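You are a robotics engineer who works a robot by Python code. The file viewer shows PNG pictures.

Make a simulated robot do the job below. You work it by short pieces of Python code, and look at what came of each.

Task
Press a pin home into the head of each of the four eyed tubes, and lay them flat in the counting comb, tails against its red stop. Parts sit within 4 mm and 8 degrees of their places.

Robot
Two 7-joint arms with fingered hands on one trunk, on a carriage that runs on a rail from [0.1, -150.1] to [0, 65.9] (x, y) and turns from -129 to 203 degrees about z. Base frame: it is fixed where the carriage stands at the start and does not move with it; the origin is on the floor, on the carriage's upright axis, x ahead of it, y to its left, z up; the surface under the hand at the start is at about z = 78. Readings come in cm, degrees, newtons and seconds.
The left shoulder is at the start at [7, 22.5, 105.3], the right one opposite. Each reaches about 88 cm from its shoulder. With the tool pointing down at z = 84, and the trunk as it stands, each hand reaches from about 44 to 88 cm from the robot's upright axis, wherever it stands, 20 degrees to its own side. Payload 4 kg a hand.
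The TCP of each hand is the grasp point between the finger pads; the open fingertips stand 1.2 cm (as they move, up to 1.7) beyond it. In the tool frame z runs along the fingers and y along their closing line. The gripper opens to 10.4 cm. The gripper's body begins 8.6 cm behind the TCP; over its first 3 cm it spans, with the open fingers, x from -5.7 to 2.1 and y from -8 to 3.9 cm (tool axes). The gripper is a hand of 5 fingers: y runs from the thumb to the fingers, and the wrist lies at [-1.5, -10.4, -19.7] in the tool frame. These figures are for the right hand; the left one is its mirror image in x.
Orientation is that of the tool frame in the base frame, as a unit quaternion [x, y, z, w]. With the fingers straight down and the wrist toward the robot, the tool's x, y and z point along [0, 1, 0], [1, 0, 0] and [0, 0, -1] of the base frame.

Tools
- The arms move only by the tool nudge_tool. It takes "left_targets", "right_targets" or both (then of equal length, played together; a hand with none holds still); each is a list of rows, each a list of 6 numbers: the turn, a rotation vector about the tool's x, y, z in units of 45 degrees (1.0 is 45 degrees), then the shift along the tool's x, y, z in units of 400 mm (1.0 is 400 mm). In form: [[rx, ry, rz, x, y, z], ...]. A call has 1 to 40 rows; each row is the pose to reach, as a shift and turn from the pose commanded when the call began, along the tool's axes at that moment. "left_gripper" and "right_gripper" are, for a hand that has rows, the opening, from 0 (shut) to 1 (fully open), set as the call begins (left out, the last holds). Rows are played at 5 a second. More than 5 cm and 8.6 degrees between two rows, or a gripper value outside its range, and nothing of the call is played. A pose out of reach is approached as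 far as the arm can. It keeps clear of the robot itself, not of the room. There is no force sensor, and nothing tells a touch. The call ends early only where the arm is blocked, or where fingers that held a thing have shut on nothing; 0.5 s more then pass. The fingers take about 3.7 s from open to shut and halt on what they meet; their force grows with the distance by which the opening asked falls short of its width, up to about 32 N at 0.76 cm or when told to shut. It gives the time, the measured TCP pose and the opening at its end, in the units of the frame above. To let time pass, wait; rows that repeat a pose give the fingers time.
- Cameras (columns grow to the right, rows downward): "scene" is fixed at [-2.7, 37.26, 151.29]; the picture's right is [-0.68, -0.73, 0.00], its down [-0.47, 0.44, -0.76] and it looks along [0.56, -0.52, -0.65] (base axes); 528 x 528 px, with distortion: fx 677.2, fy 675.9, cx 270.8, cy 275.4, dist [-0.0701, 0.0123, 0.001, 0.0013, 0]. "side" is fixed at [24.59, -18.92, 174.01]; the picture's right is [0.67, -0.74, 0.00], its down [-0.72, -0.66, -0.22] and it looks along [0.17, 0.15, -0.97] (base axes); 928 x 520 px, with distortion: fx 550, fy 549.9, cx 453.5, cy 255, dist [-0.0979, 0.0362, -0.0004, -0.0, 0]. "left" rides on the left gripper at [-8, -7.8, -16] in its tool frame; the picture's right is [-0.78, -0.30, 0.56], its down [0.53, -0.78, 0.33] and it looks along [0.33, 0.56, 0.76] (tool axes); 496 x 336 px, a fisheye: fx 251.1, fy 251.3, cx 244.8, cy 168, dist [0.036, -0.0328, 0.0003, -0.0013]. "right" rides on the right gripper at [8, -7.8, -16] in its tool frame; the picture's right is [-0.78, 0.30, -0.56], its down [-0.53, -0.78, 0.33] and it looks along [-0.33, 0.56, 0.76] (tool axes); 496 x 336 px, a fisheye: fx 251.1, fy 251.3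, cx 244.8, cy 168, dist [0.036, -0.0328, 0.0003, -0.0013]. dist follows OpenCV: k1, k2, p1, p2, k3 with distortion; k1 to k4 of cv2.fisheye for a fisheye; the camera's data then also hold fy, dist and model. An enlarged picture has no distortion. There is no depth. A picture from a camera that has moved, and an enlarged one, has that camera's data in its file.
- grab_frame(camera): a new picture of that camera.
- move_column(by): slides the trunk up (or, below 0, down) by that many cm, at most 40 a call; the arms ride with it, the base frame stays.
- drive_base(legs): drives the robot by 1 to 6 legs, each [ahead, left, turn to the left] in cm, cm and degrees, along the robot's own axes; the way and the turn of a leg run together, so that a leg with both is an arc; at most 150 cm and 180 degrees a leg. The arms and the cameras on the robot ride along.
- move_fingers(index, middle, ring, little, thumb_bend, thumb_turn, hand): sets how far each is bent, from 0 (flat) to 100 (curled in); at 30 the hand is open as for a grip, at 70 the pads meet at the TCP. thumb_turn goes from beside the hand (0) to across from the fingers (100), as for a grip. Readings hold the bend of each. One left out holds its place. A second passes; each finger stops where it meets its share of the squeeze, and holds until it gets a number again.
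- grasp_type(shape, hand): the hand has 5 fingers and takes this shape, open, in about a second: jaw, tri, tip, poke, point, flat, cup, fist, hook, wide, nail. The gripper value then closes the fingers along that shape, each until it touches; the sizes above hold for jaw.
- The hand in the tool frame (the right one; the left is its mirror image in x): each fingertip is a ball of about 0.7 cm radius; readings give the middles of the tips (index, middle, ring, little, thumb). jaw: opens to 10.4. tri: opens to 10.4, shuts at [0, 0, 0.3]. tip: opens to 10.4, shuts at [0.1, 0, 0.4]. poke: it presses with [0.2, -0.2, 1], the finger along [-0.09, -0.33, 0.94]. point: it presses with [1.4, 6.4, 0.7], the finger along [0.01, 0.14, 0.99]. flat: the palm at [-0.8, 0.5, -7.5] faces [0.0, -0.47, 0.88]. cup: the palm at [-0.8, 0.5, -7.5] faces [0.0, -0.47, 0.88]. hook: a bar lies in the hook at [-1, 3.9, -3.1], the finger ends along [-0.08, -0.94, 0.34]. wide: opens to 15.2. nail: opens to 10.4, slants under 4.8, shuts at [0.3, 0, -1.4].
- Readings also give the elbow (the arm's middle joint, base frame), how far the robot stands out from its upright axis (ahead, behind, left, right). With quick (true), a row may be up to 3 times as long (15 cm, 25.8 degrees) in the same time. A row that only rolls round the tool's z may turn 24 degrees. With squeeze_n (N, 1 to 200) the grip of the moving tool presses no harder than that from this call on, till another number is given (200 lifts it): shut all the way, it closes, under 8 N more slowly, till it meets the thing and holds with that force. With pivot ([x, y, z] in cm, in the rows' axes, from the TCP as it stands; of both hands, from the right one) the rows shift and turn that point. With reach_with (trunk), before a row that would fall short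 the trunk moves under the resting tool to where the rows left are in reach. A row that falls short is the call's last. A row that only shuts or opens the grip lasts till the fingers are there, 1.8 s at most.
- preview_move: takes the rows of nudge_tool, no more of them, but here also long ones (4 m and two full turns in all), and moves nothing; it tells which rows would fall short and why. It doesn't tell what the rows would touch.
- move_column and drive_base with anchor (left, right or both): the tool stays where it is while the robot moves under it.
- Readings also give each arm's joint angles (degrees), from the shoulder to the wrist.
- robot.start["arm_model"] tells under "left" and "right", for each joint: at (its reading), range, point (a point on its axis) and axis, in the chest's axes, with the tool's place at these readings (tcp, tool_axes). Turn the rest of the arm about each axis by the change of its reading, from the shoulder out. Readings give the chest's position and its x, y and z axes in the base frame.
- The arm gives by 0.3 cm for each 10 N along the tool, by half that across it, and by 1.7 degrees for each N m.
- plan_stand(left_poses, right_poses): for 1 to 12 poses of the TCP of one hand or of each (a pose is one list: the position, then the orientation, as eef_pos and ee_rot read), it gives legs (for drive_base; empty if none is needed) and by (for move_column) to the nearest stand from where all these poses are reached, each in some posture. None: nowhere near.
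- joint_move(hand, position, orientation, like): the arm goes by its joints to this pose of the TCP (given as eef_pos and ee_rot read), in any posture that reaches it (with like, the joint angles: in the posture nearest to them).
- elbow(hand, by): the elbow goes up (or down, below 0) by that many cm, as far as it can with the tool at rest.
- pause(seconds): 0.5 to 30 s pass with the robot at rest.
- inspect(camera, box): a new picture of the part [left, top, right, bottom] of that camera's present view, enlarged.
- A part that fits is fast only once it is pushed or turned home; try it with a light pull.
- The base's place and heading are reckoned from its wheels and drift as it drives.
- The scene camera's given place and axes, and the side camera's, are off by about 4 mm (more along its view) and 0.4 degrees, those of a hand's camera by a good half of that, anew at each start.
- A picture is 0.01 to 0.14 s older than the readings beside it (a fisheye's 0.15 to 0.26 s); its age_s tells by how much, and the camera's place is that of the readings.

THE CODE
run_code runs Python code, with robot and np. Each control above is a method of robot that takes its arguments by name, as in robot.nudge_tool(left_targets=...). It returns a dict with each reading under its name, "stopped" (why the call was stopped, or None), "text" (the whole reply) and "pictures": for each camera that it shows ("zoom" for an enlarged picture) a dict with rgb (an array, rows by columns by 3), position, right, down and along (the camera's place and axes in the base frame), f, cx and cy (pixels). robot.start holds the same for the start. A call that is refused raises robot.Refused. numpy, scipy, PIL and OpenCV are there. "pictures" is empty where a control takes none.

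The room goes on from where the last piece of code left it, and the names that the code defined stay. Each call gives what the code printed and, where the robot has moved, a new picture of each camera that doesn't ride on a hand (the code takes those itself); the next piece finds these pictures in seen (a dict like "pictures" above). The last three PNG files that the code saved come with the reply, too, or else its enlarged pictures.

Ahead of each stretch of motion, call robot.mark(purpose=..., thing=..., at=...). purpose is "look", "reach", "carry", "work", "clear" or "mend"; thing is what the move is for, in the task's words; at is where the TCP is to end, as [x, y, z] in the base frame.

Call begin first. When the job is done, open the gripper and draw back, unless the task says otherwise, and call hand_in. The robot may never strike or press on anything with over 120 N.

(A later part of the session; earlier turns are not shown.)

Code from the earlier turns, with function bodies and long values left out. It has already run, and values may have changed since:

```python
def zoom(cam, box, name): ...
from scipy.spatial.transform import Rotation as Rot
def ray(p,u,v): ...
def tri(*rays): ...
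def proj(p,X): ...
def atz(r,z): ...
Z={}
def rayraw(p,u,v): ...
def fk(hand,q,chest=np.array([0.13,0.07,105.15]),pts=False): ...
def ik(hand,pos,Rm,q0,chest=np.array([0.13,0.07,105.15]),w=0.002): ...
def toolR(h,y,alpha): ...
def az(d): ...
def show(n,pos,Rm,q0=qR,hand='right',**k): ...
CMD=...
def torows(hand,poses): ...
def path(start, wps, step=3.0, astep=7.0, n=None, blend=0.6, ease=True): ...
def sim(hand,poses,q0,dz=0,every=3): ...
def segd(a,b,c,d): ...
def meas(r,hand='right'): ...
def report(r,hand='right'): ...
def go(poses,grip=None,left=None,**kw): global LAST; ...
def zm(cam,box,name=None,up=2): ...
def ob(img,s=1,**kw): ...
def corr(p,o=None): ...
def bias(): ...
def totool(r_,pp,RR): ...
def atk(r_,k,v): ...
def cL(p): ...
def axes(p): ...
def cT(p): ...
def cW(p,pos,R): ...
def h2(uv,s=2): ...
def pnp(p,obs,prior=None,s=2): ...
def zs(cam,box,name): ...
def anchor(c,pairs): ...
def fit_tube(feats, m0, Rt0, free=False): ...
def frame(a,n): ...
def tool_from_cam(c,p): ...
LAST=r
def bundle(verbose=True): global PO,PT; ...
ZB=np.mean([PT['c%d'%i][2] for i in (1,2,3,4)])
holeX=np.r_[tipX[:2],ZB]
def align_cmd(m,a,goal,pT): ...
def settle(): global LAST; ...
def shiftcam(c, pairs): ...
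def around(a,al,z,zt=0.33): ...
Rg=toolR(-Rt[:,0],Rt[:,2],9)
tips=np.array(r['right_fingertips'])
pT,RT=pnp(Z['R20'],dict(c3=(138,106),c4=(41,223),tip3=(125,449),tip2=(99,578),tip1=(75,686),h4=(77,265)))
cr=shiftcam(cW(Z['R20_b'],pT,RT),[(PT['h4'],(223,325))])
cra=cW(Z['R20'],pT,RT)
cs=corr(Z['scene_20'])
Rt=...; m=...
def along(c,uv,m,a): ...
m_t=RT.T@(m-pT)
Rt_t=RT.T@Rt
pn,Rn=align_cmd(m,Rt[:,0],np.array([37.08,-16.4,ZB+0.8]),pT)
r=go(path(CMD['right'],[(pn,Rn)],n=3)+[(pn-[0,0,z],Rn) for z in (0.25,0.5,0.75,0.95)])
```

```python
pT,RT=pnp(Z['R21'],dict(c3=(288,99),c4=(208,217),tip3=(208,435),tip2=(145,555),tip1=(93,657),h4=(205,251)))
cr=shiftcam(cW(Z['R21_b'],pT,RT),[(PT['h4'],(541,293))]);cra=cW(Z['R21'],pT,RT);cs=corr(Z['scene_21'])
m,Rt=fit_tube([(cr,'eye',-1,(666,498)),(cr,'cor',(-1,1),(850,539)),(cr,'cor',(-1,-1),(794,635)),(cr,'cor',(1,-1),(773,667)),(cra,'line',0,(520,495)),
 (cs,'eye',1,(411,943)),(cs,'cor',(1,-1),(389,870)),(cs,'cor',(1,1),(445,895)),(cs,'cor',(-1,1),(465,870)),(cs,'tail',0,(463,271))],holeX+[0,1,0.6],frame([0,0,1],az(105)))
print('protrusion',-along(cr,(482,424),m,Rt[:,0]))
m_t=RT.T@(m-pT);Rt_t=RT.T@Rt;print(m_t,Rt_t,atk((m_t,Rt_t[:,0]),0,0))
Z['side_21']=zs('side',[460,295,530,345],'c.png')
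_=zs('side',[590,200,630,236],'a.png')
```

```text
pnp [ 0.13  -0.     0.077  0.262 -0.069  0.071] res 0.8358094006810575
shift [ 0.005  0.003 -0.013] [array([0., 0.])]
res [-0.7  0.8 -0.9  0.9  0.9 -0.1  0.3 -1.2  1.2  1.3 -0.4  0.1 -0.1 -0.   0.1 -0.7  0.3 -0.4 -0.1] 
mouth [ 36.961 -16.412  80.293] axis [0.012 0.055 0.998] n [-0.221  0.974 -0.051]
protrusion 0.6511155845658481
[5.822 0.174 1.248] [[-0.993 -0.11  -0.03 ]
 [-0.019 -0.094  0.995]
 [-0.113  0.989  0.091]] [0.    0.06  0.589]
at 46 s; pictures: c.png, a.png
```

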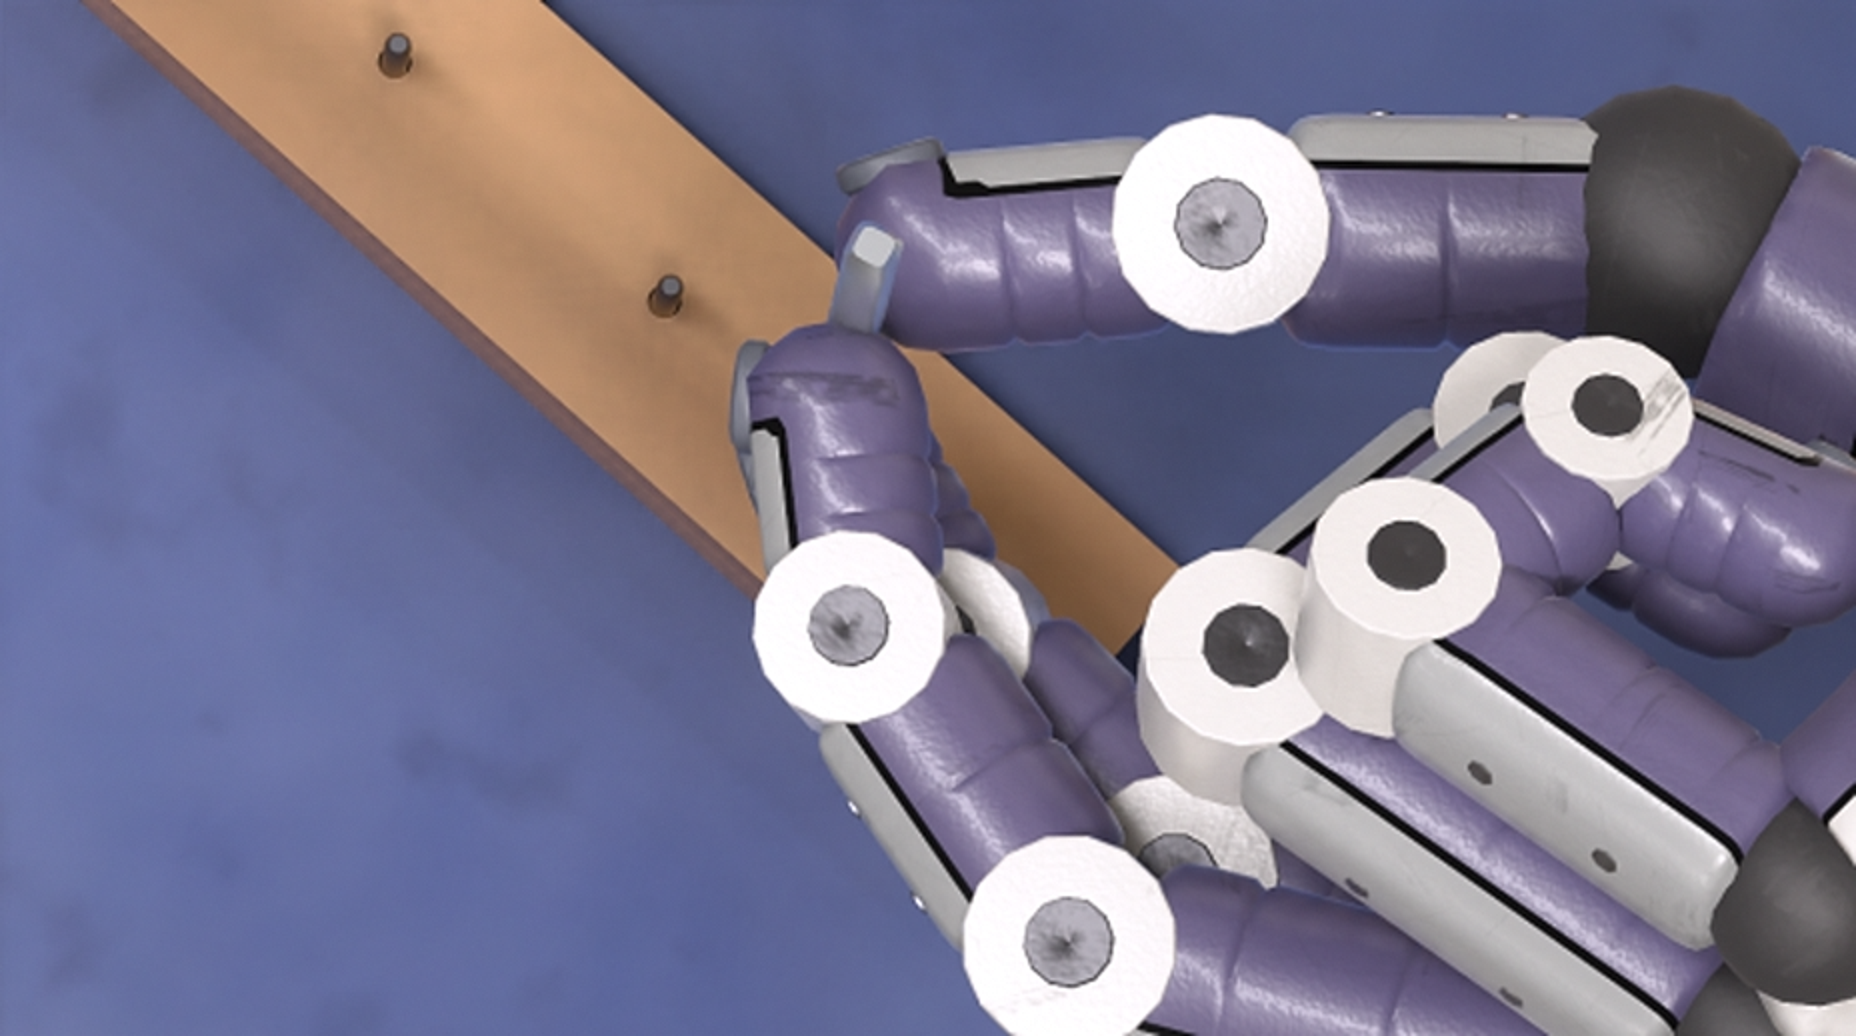

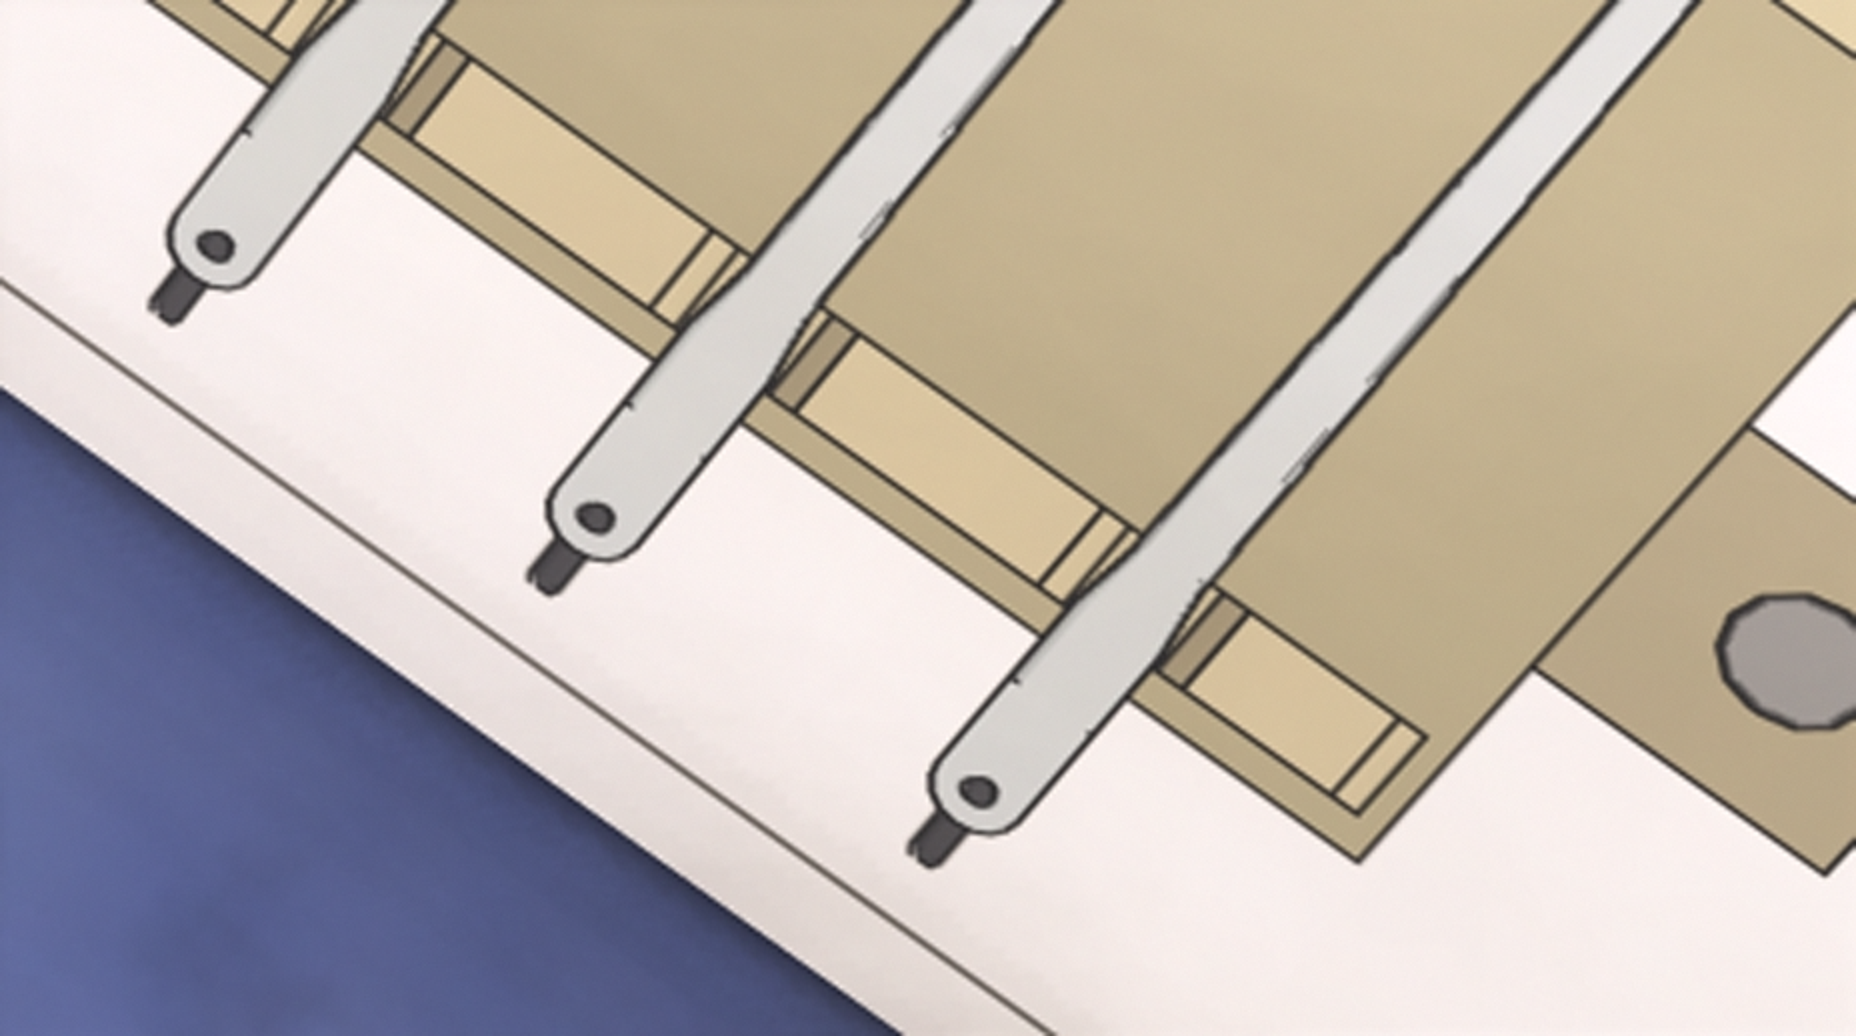

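```python
def pose_for(m_goal,a_goal,m,a,pT):
    v=np.cross(a,a_goal);dR=Rot.from_rotvec(v).as_matrix()
    newT=m_goal+dR@(pT-m)
    return CMD['right'][0]+(newT-pT),dR@CMD['right'][1]
ag=np.array([0,0.11,1.]);ag/=np.linalg.norm(ag)
pn,Rn=pose_for(PT['h4']+ag*(0.63+0.2),ag,m,Rt[:,0],pT);pn=pn+[0,0,0.1]
robot.mark(purpose='mend',thing='eyed tube slipped in the grip',at=list(map(float,pn)))
r=go([(CMD['right'][0]+[0,0,0.4],CMD['right'][1])]+path((CMD['right'][0]+[0,0,0.5],CMD['right'][1]),[(pn,Rn)],n=3));settle()
Z['R22']=zs('right',[140,125,290,275],'a.png')
Z['R22_b']=zs('right',[135,150,190,205],'b.png')
Z['scene_22b']=zs('scene',[348,338,374,364],'c.png')
```

```text
right t 47.7 stopped None pos [ 37.16 -17.26  86.39] err [-0.032  0.1   -0.057] rot err [ 0.182  0.054 -0.18 ] w 0.49
  q [84.4, 45.7, -123.8, 82.0, -17.8, 98.6, -32.7] elbow [31.73, -45.64, 111.82] chest [-0.05, -0.06, 115.19] tips [[0.96, 0.67, 0.26], [-0.92, 0.6, 0.26], [0.12, -0.41, 0.12]] [71.0, 71.0, 100.0, 100.0, 73.0, 100.0]
right t 48.2 stopped None pos [ 37.17 -17.26  86.41] err [-0.022  0.1   -0.037] rot err [ 0.254  0.001 -0.239] w 0.53
  q [84.4, 45.7, -123.8, 82.0, -17.8, 98.6, -32.7] elbow [31.73, -45.64, 111.82] chest [-0.05, -0.06, 115.19] tips [[0.81, 0.63, 0.26], [-0.92, 0.6, 0.26], [0.12, -0.41, 0.12]] [71.0, 71.0, 100.0, 100.0, 73.0, 100.0]
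at 48 s; pictures: scene, side, a.png, b.png, c.png
```

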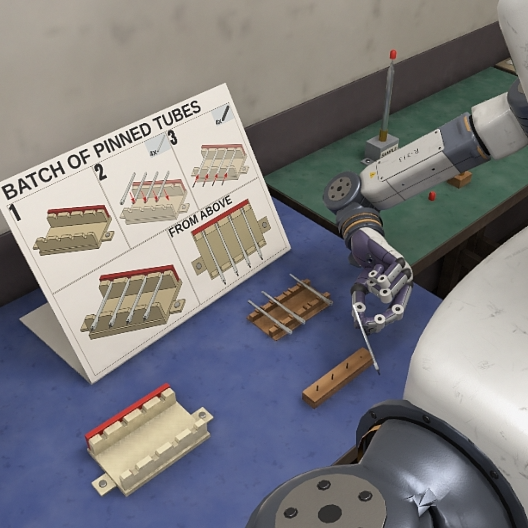

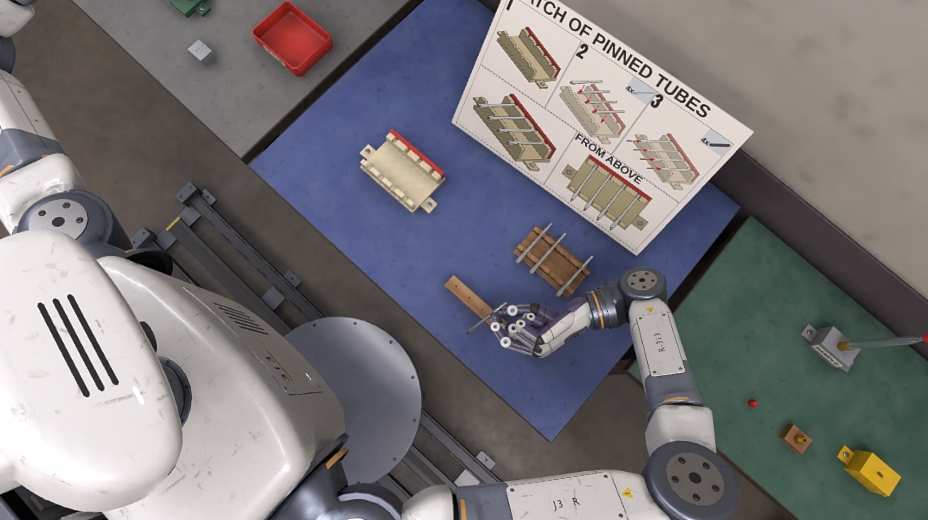

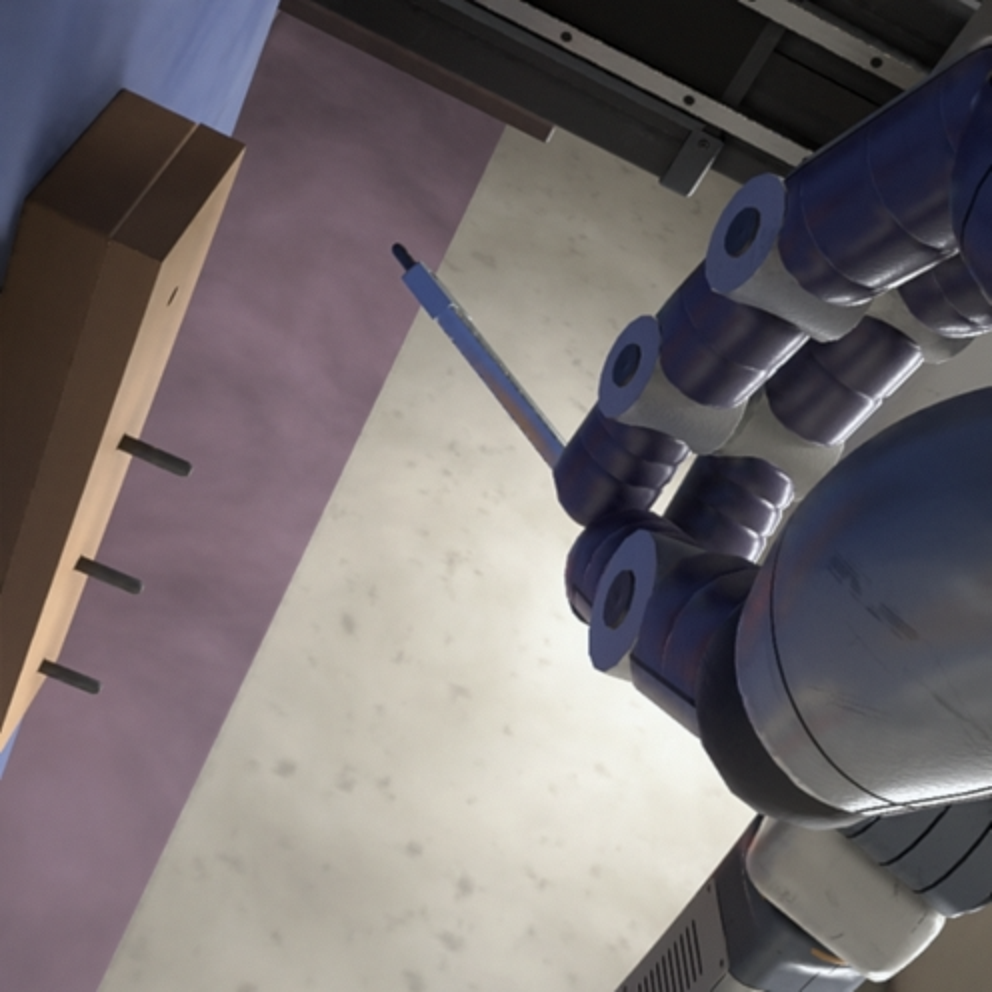

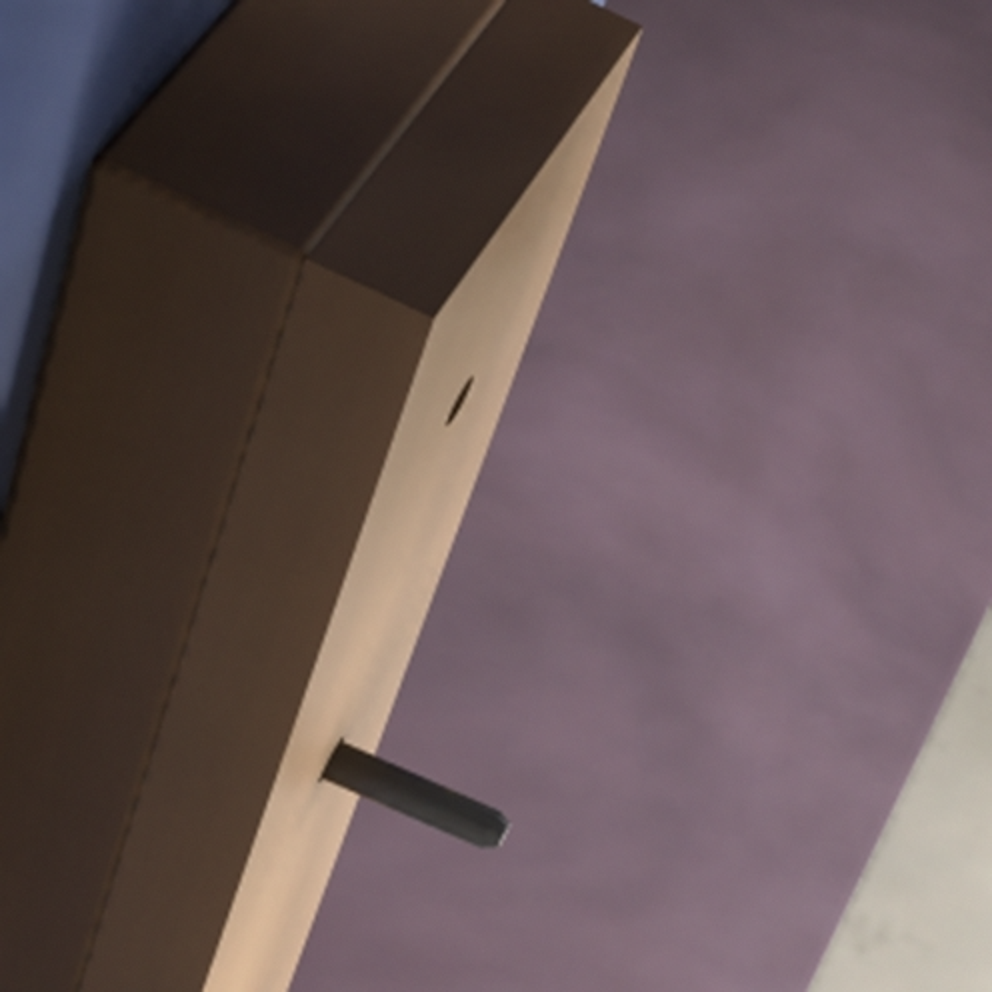

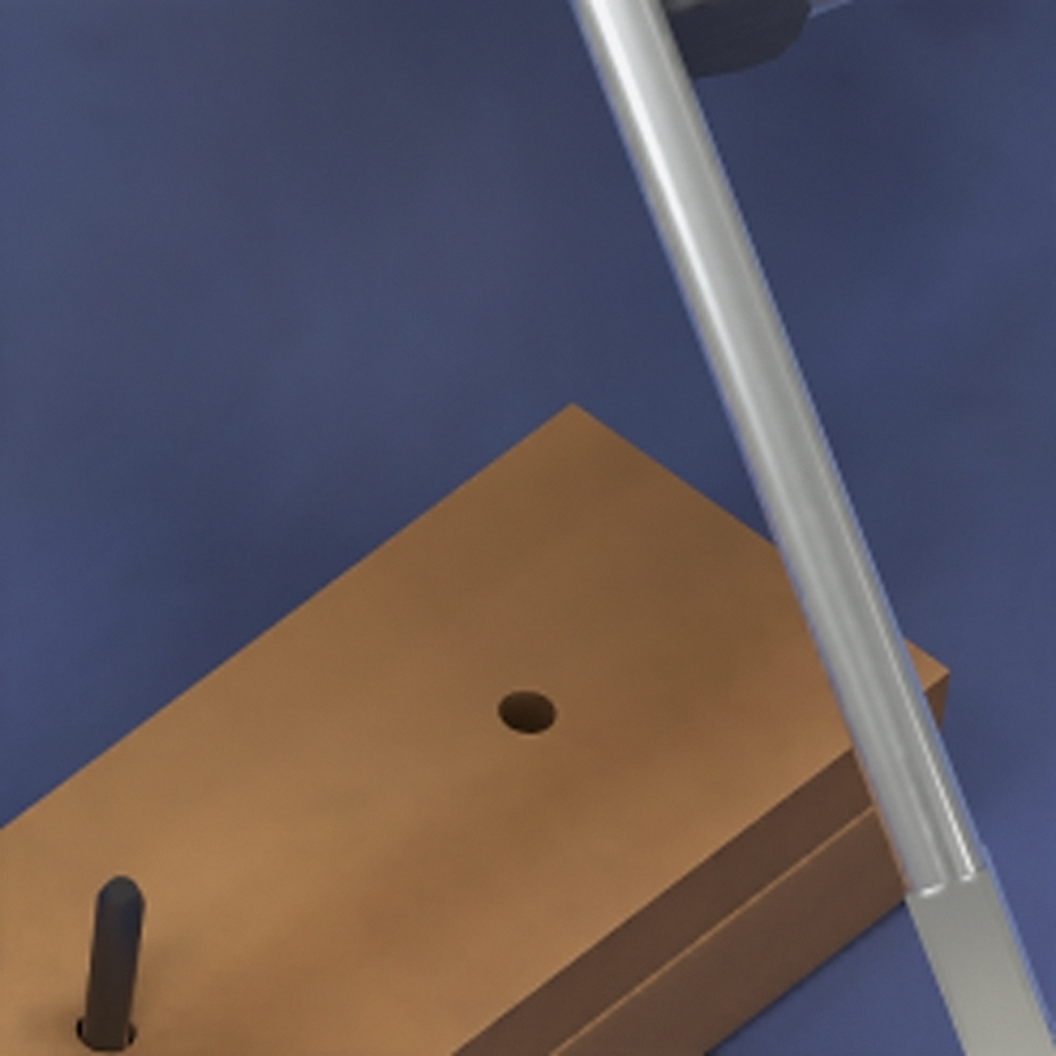

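```python
Z['scene_22']=zs('scene',[325,295,410,385],'a.png')
Z['side_22']=zs('side',[455,290,535,348],'b.png')
Z['L22']=zs('left',[420,205,496,290],'c.png')
```

```text
at 48 s; pictures: a.png, b.png, c.png
```

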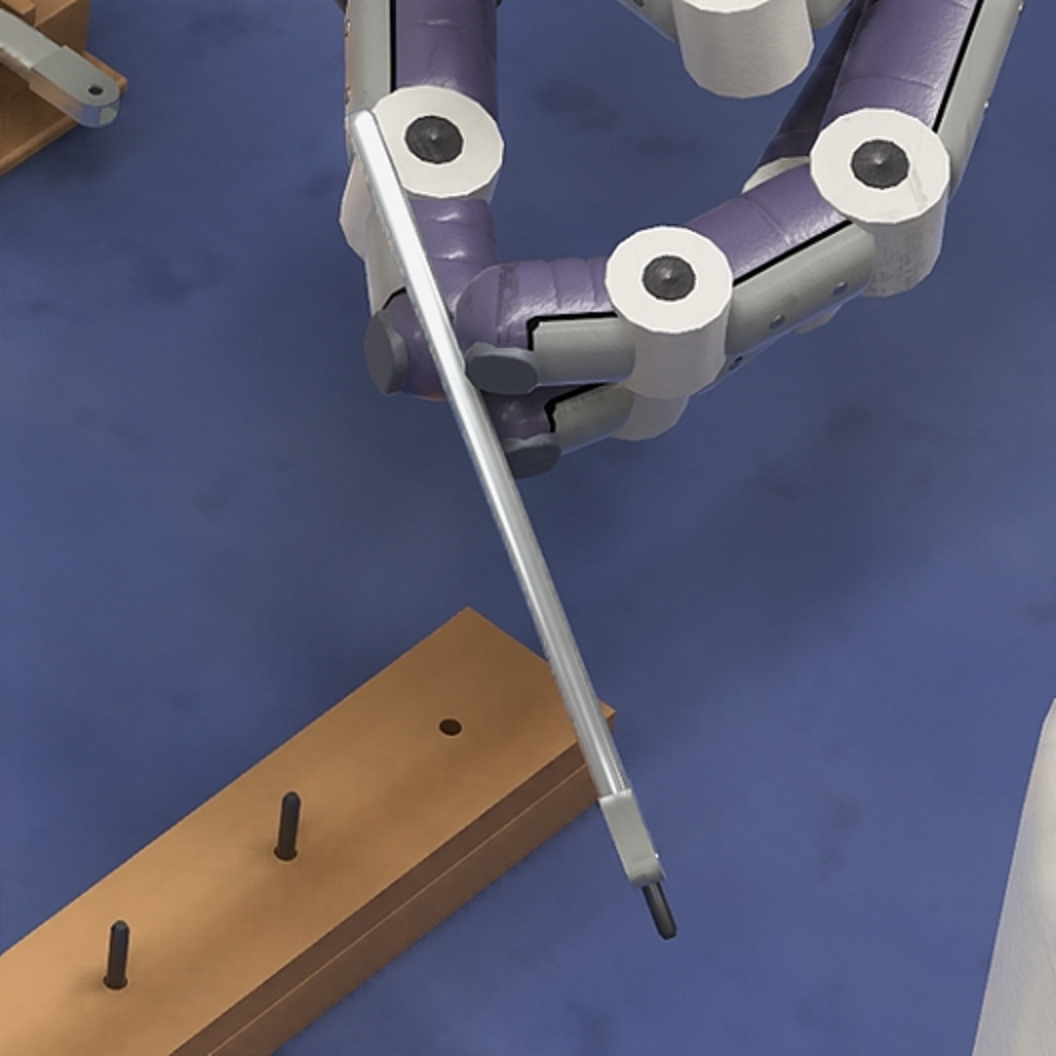

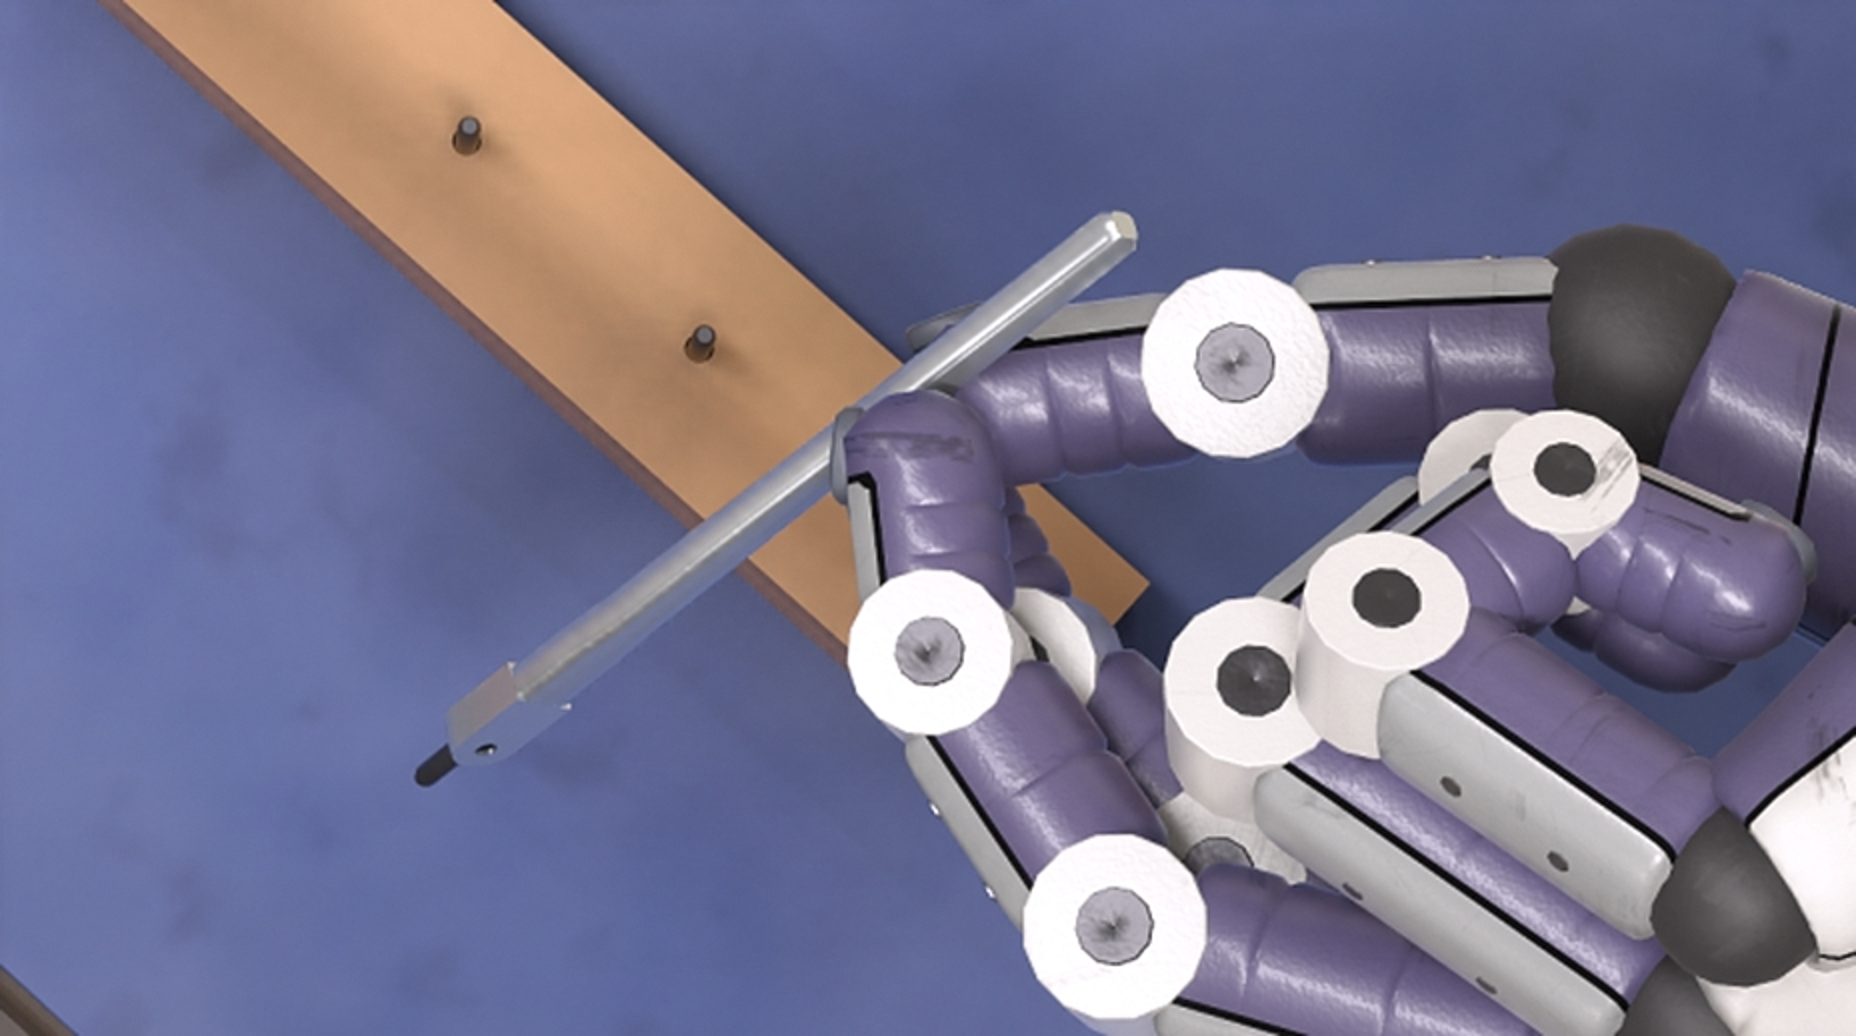

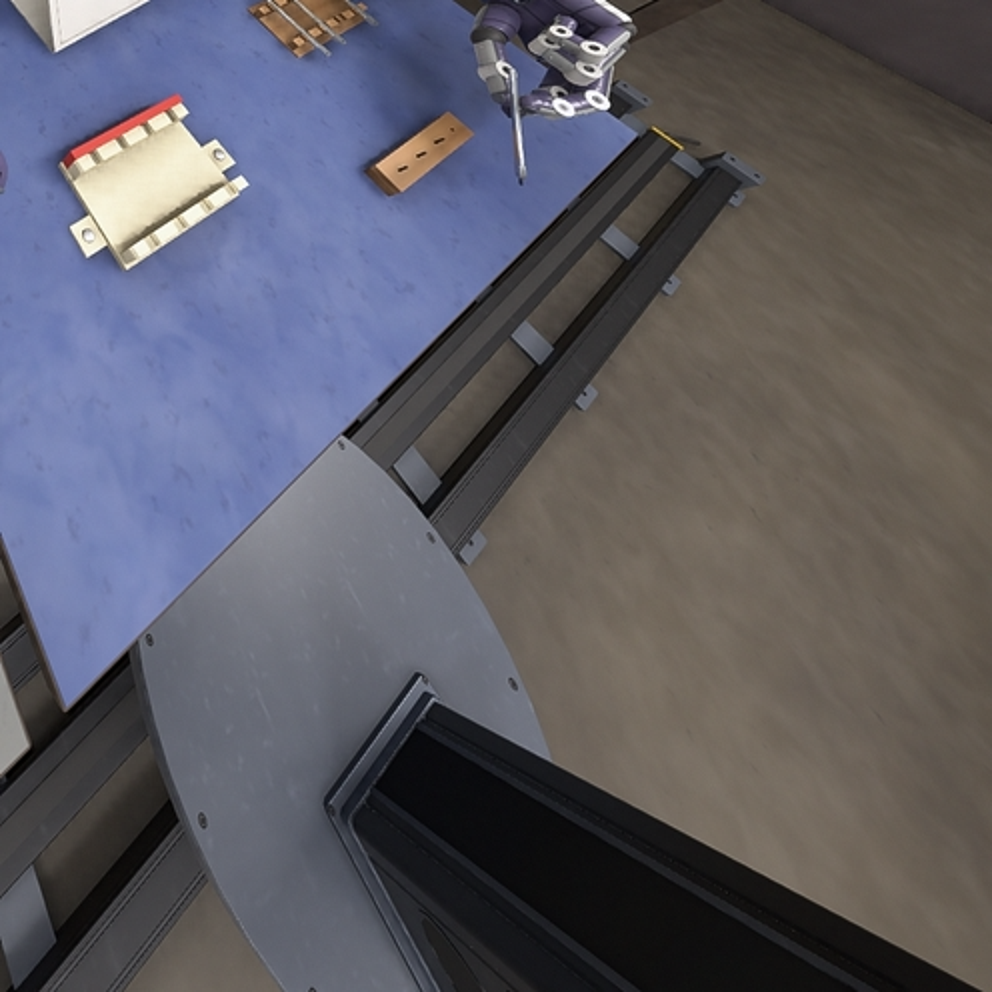

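```python
pT,RT=pnp(Z['R22'],dict(c3=(245,146),c4=(162,261),tip3=(190,470),tip2=(142,587),tip1=(99,689),h4=(173,295)))
cr=cW(Z['R22'],pT,RT);cs=corr(Z['scene_22']);cd=corr(Z['side_22'])
P_,e=tri(ray(cr,*h2((395,246))),ray(cs,*h2((670,936))),ray(cd,*h2((420,781))));T_,e2=tri(ray(cs,*h2((364,120))),ray(cd,*h2((1122,227))))
print(P_,e,T_,e2,np.linalg.norm(T_-P_));a=(T_-P_)/np.linalg.norm(T_-P_)
Rt0=frame(a,[-0.6,-0.6,0.5]);print(Rt0)
m,Rt=fit_tube([(cd,'eye',1,(486,750)),(cd,'tail',0,(1122,227)),(cs,'tail',0,(364,120)),(cd,'ax',-0.62,(420,781)),(cs,'ax',-0.62,(670,936)),(cr,'ax',-0.62,(395,246)),
 (cd,'cor',(1,1),(570,707)),(cd,'cor',(1,-1),(519,698)),(cd,'cor',(-1,-1),(511,662))],P_+a*0.62,Rt0)
m_t=RT.T@(m-pT);Rt_t=RT.T@Rt;print(m_t,Rt_t,atk((m_t,Rt_t[:,0]),0,-0.4))
for sg in (1,-1):
  for ad in (1,-1):
    Rh=frame([ad,0,0],[0,0,sg])@Rt_t.T;print(sg,ad,'z_t',Rh[:,2],'y_t',Rh[:,1],'wrist',Rh@np.array([-1.5,-10.4,-19.7]),'cam',Rh@np.array([10,-8,-16.8]))
```

```text
pnp [ 0.218 -0.041 -0.038  0.237 -0.092  0.126] res 0.737565416865209
[ 32.033 -15.409  81.728] [0.0134428494088056, 0.01683980662629945, 0.007775394640896208] [ 39.093 -17.04   88.817] [0.0507784911084339, 0.050778491108429406] 10.135984912264334
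[[ 0.696 -0.629  0.344]
 [-0.161 -0.605 -0.78 ]
 [ 0.699  0.488 -0.523]]
res [-0.3  0.2 -0.1  0.7 -2.6 -3.3  1.2 -1.  -0.1  1.3 -1.5  0.2 -0.1  1.5 -0.9  0.6 -0.8  0.7] 
mouth [ 32.479 -15.504  82.124] axis [ 0.69  -0.158  0.706] n [-0.561 -0.733  0.384]
[3.521 4.029 4.201] [[-0.619 -0.252  0.744]
 [-0.596  0.767 -0.236]
 [-0.511 -0.59  -0.625]] [-0.4    0.254  0.962]
1 1 z_t [-0.511  0.625 -0.59 ] y_t [-0.596  0.236  0.767] wrist [ 17.202 -13.656   4.01 ] cam [  7.17  -19.831   1.246]
1 -1 z_t [ 0.511 -0.625 -0.59 ] y_t [ 0.596 -0.236  0.767] wrist [-17.202  13.656   4.01 ] cam [-7.17  19.831  1.246]
-1 1 z_t [-0.511 -0.625  0.59 ] y_t [-0.596 -0.236 -0.767] wrist [17.202 13.656 -4.01 ] cam [ 7.17  19.831 -1.246]
-1 -1 z_t [0.511 0.625 0.59 ] y_t [ 0.596  0.236 -0.767] wrist [-17.202 -13.656  -4.01 ] cam [ -7.17  -19.831  -1.246]
at 48 s; pictures: none, as the robot has not moved
```

```python
Rn=frame([0,0,1],az(204))@Rt_t.T;Rn=Rot.from_matrix(Rn).as_matrix()
pg=PT['h4']+[0,0,0.62+0.25]-Rn@m_t
pn=pg-np.array([0.13,-0.02,-0.03])
pa=path(CMD['right'],[(pn+[0.3,0,0.5],Rn),(pn,Rn)],astep=8,step=1.5)
q=sim('right',pa,LAST['right_joint angles'],10,2)
print([ (p_+R_@(m_t-0.62*Rt_t[:,0])).round(1) for p_,R_ in pa])
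t=robot.preview_move(right_targets=torows('right',pa))['text'];print(t)
if 'every row is in reach' in t:
    robot.mark(purpose='mend',thing='eyed tube slipped in the grip',at=list(map(float,pn)))
    r=go(pa);settle()
    Z['R23']=zs('right',[160,105,290,235],'a.png')
    Z['scene_23']=zs('scene',[325,295,410,385],'b.png')
    Z['scene_23b']=zs('scene',[348,338,374,364],'c.png')
```

```text
1 [  90.   52. -124.   92.  -24.   88.  -30.] 0.0 tcp [ 37. -18.  87.] elb [ 29. -48. 114.] wr [ 51. -33.  96.] cam [ 49. -33.  85.]
3 [  96.   61. -125.  104.  -33.   74.  -24.] 0.0 tcp [ 37. -18.  87.] elb [ 25. -51. 116.] wr [ 47. -33. 100.] cam [ 48. -34.  90.]
5 [ 102.   68. -126.  116.  -46.   62.  -16.] 0.0 tcp [ 37. -18.  88.] elb [ 21. -53. 117.] wr [ 42. -33. 104.] cam [ 45. -35.  94.]
7 [ 105.   72. -128.  123.  -56.   55.   -9.] 0.0 tcp [ 37. -19.  87.] elb [ 19. -54. 117.] wr [ 39. -33. 105.] cam [ 43. -35.  95.]
[array([ 32.2, -15.4,  81.5]), array([ 32.9, -15.6,  81.1]), array([ 33.7, -15.9,  80.7]), array([ 34.5, -16.2,  80.5]), array([ 35.4, -16.6,  80.4]), array([ 36.2, -17. ,  80.3]), array([ 37. , -17.5,  80.3]), array([ 37. , -17.5,  79.9])]
every row is in reach
right fingertips at the last pose, as now bent (base frame): [[37.1, -18.8, 86.3], [36.2, -17.9, 87.4], [34.2, -22.3, 92.4], [33.6, -22.0, 93.5], [37.5, -18.5, 87.4]]
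right t 50.5 stopped None pos [ 37.   -18.59  87.26] err [-0.096 -0.059 -0.017] rot err [ 0.028  0.259 -0.042] w 0.53
  q [101.1, 72.6, -123.9, 122.5, -56.8, 56.3, -8.4] elbow [18.76, -54.25, 116.67] chest [-0.13, -0.09, 115.33] tips [[0.81, 0.63, 0.26], [-0.92, 0.6, 0.26], [0.12, -0.41, 0.12]] [71.0, 71.0, 100.0, 100.0, 73.0, 100.0]
right t 51.0 stopped None pos [ 37.   -18.6   87.25] err [-0.096 -0.069 -0.027] rot err [ 0.028  0.259 -0.042] w 0.53
  q [101.1, 72.6, -123.9, 122.5, -56.8, 56.4, -8.4] elbow [18.49, -54.33, 116.26] chest [-0.12, -0.09, 115.33] tips [[0.81, 0.63, 0.26], [-0.92, 0.6, 0.26], [0.12, -0.41, 0.12]] [71.0, 71.0, 100.0, 100.0, 73.0, 100.0]
at 51 s; pictures: scene, side, a.png, b.png, c.png
```

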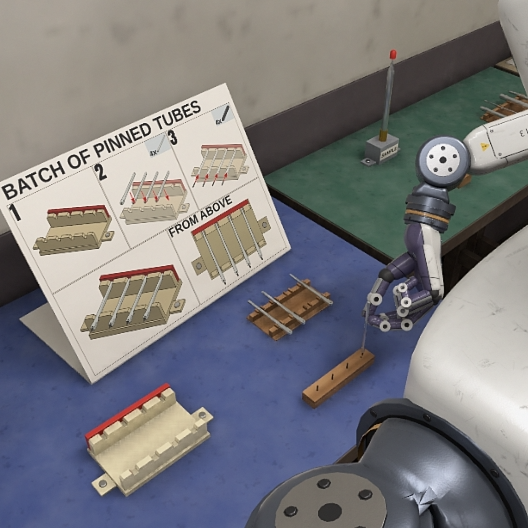

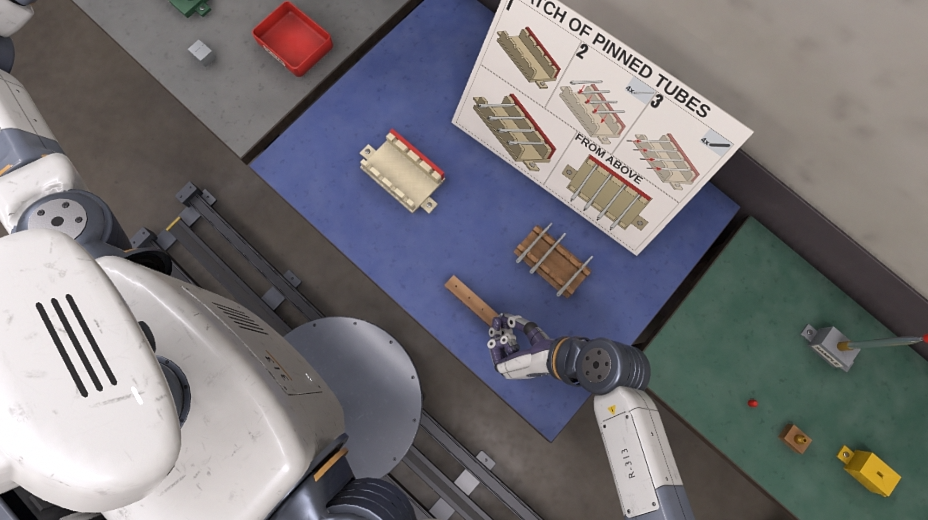

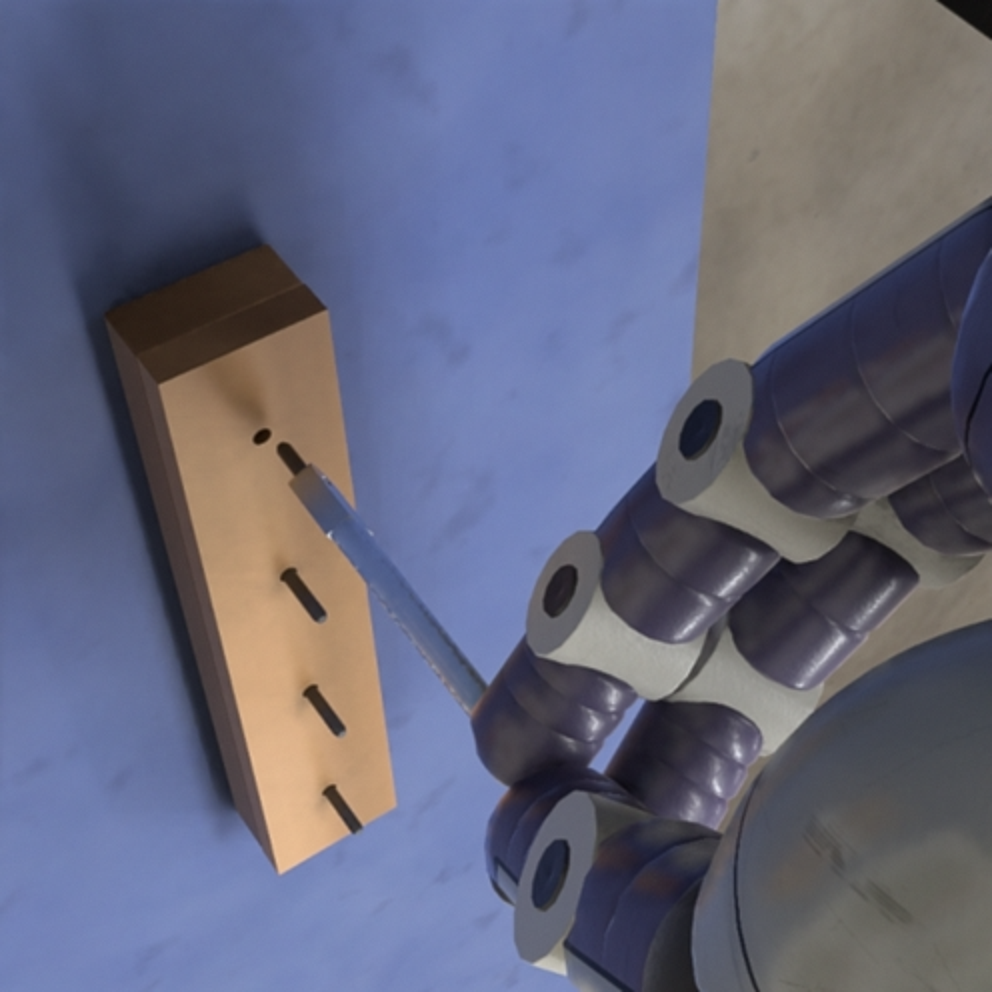

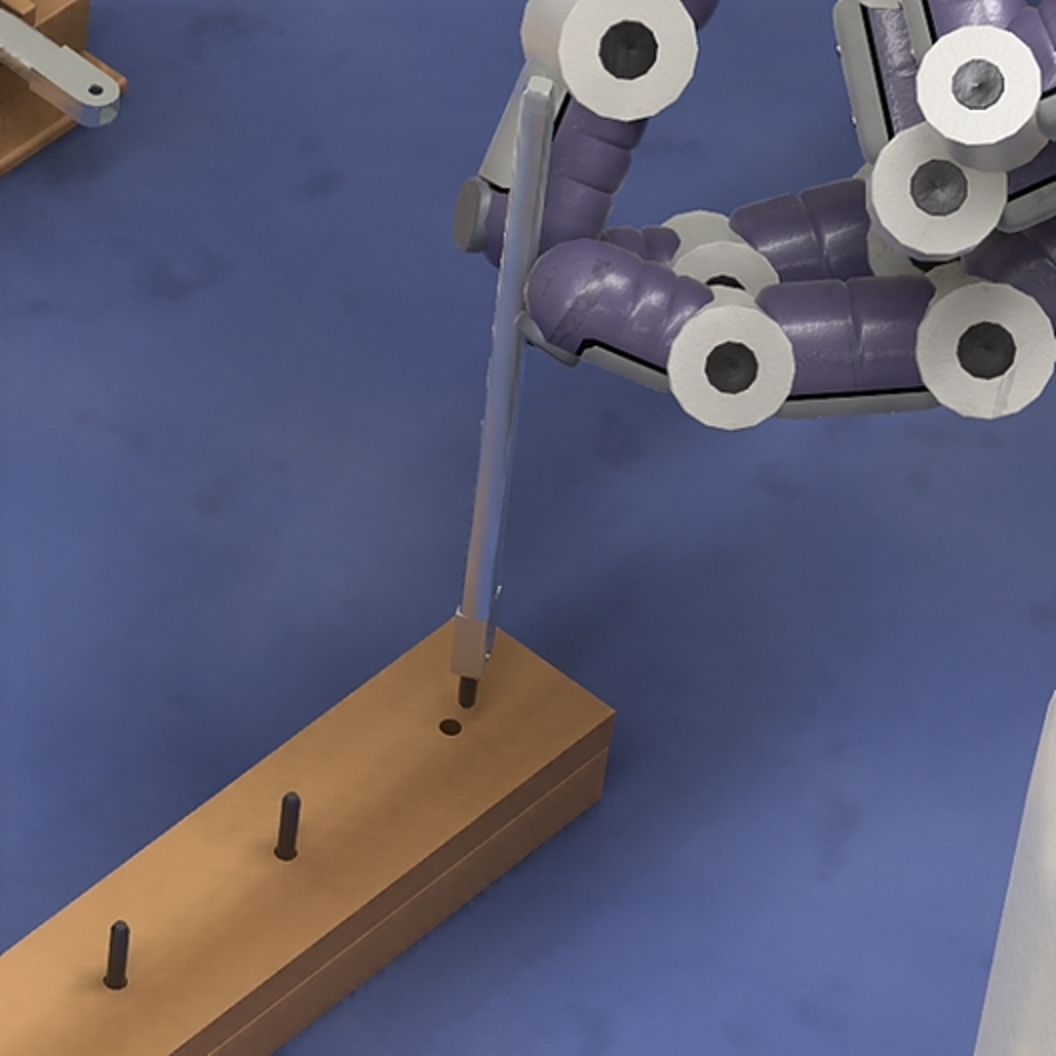

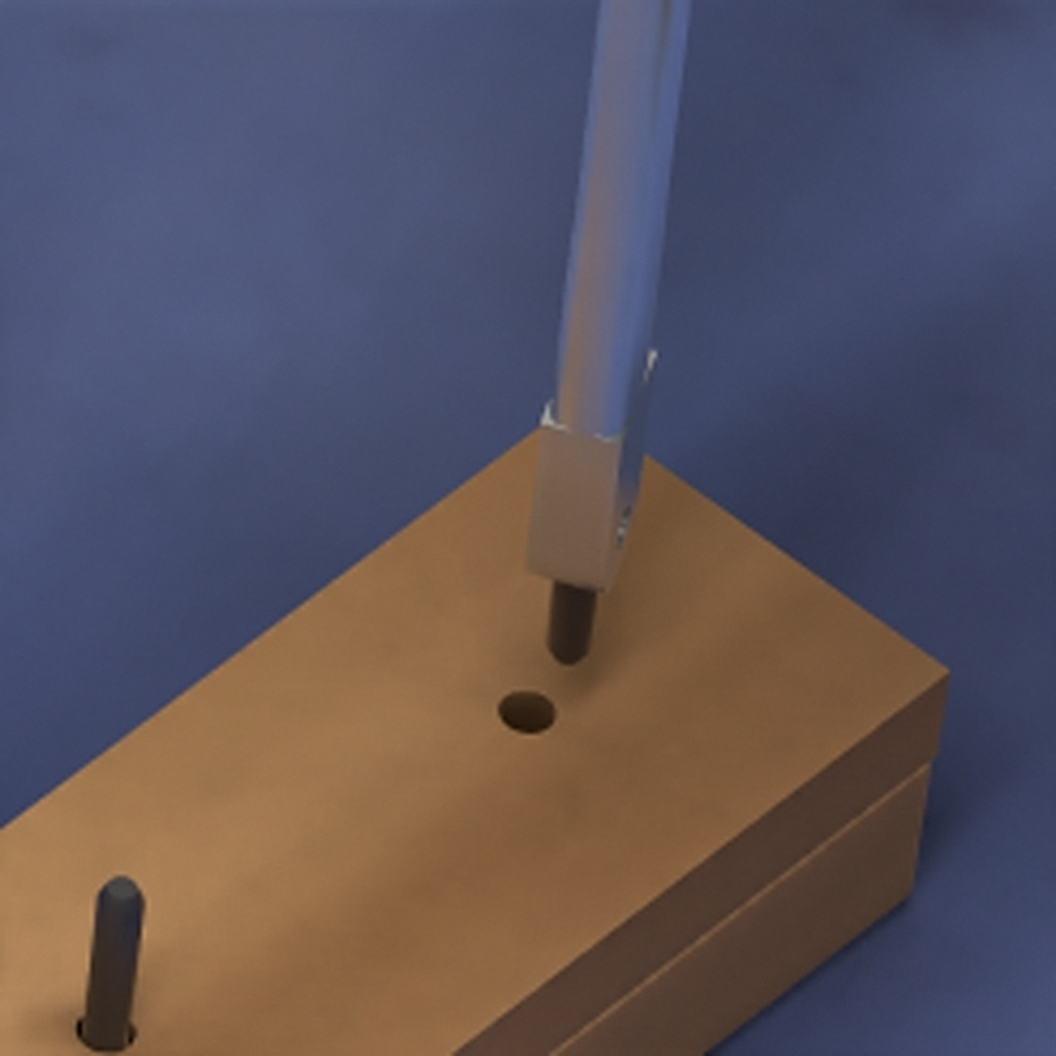

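```python
Z['R23_b']=zs('right',[180,138,225,183],'a.png')
```

```text
at 51 s; pictures: a.png
```

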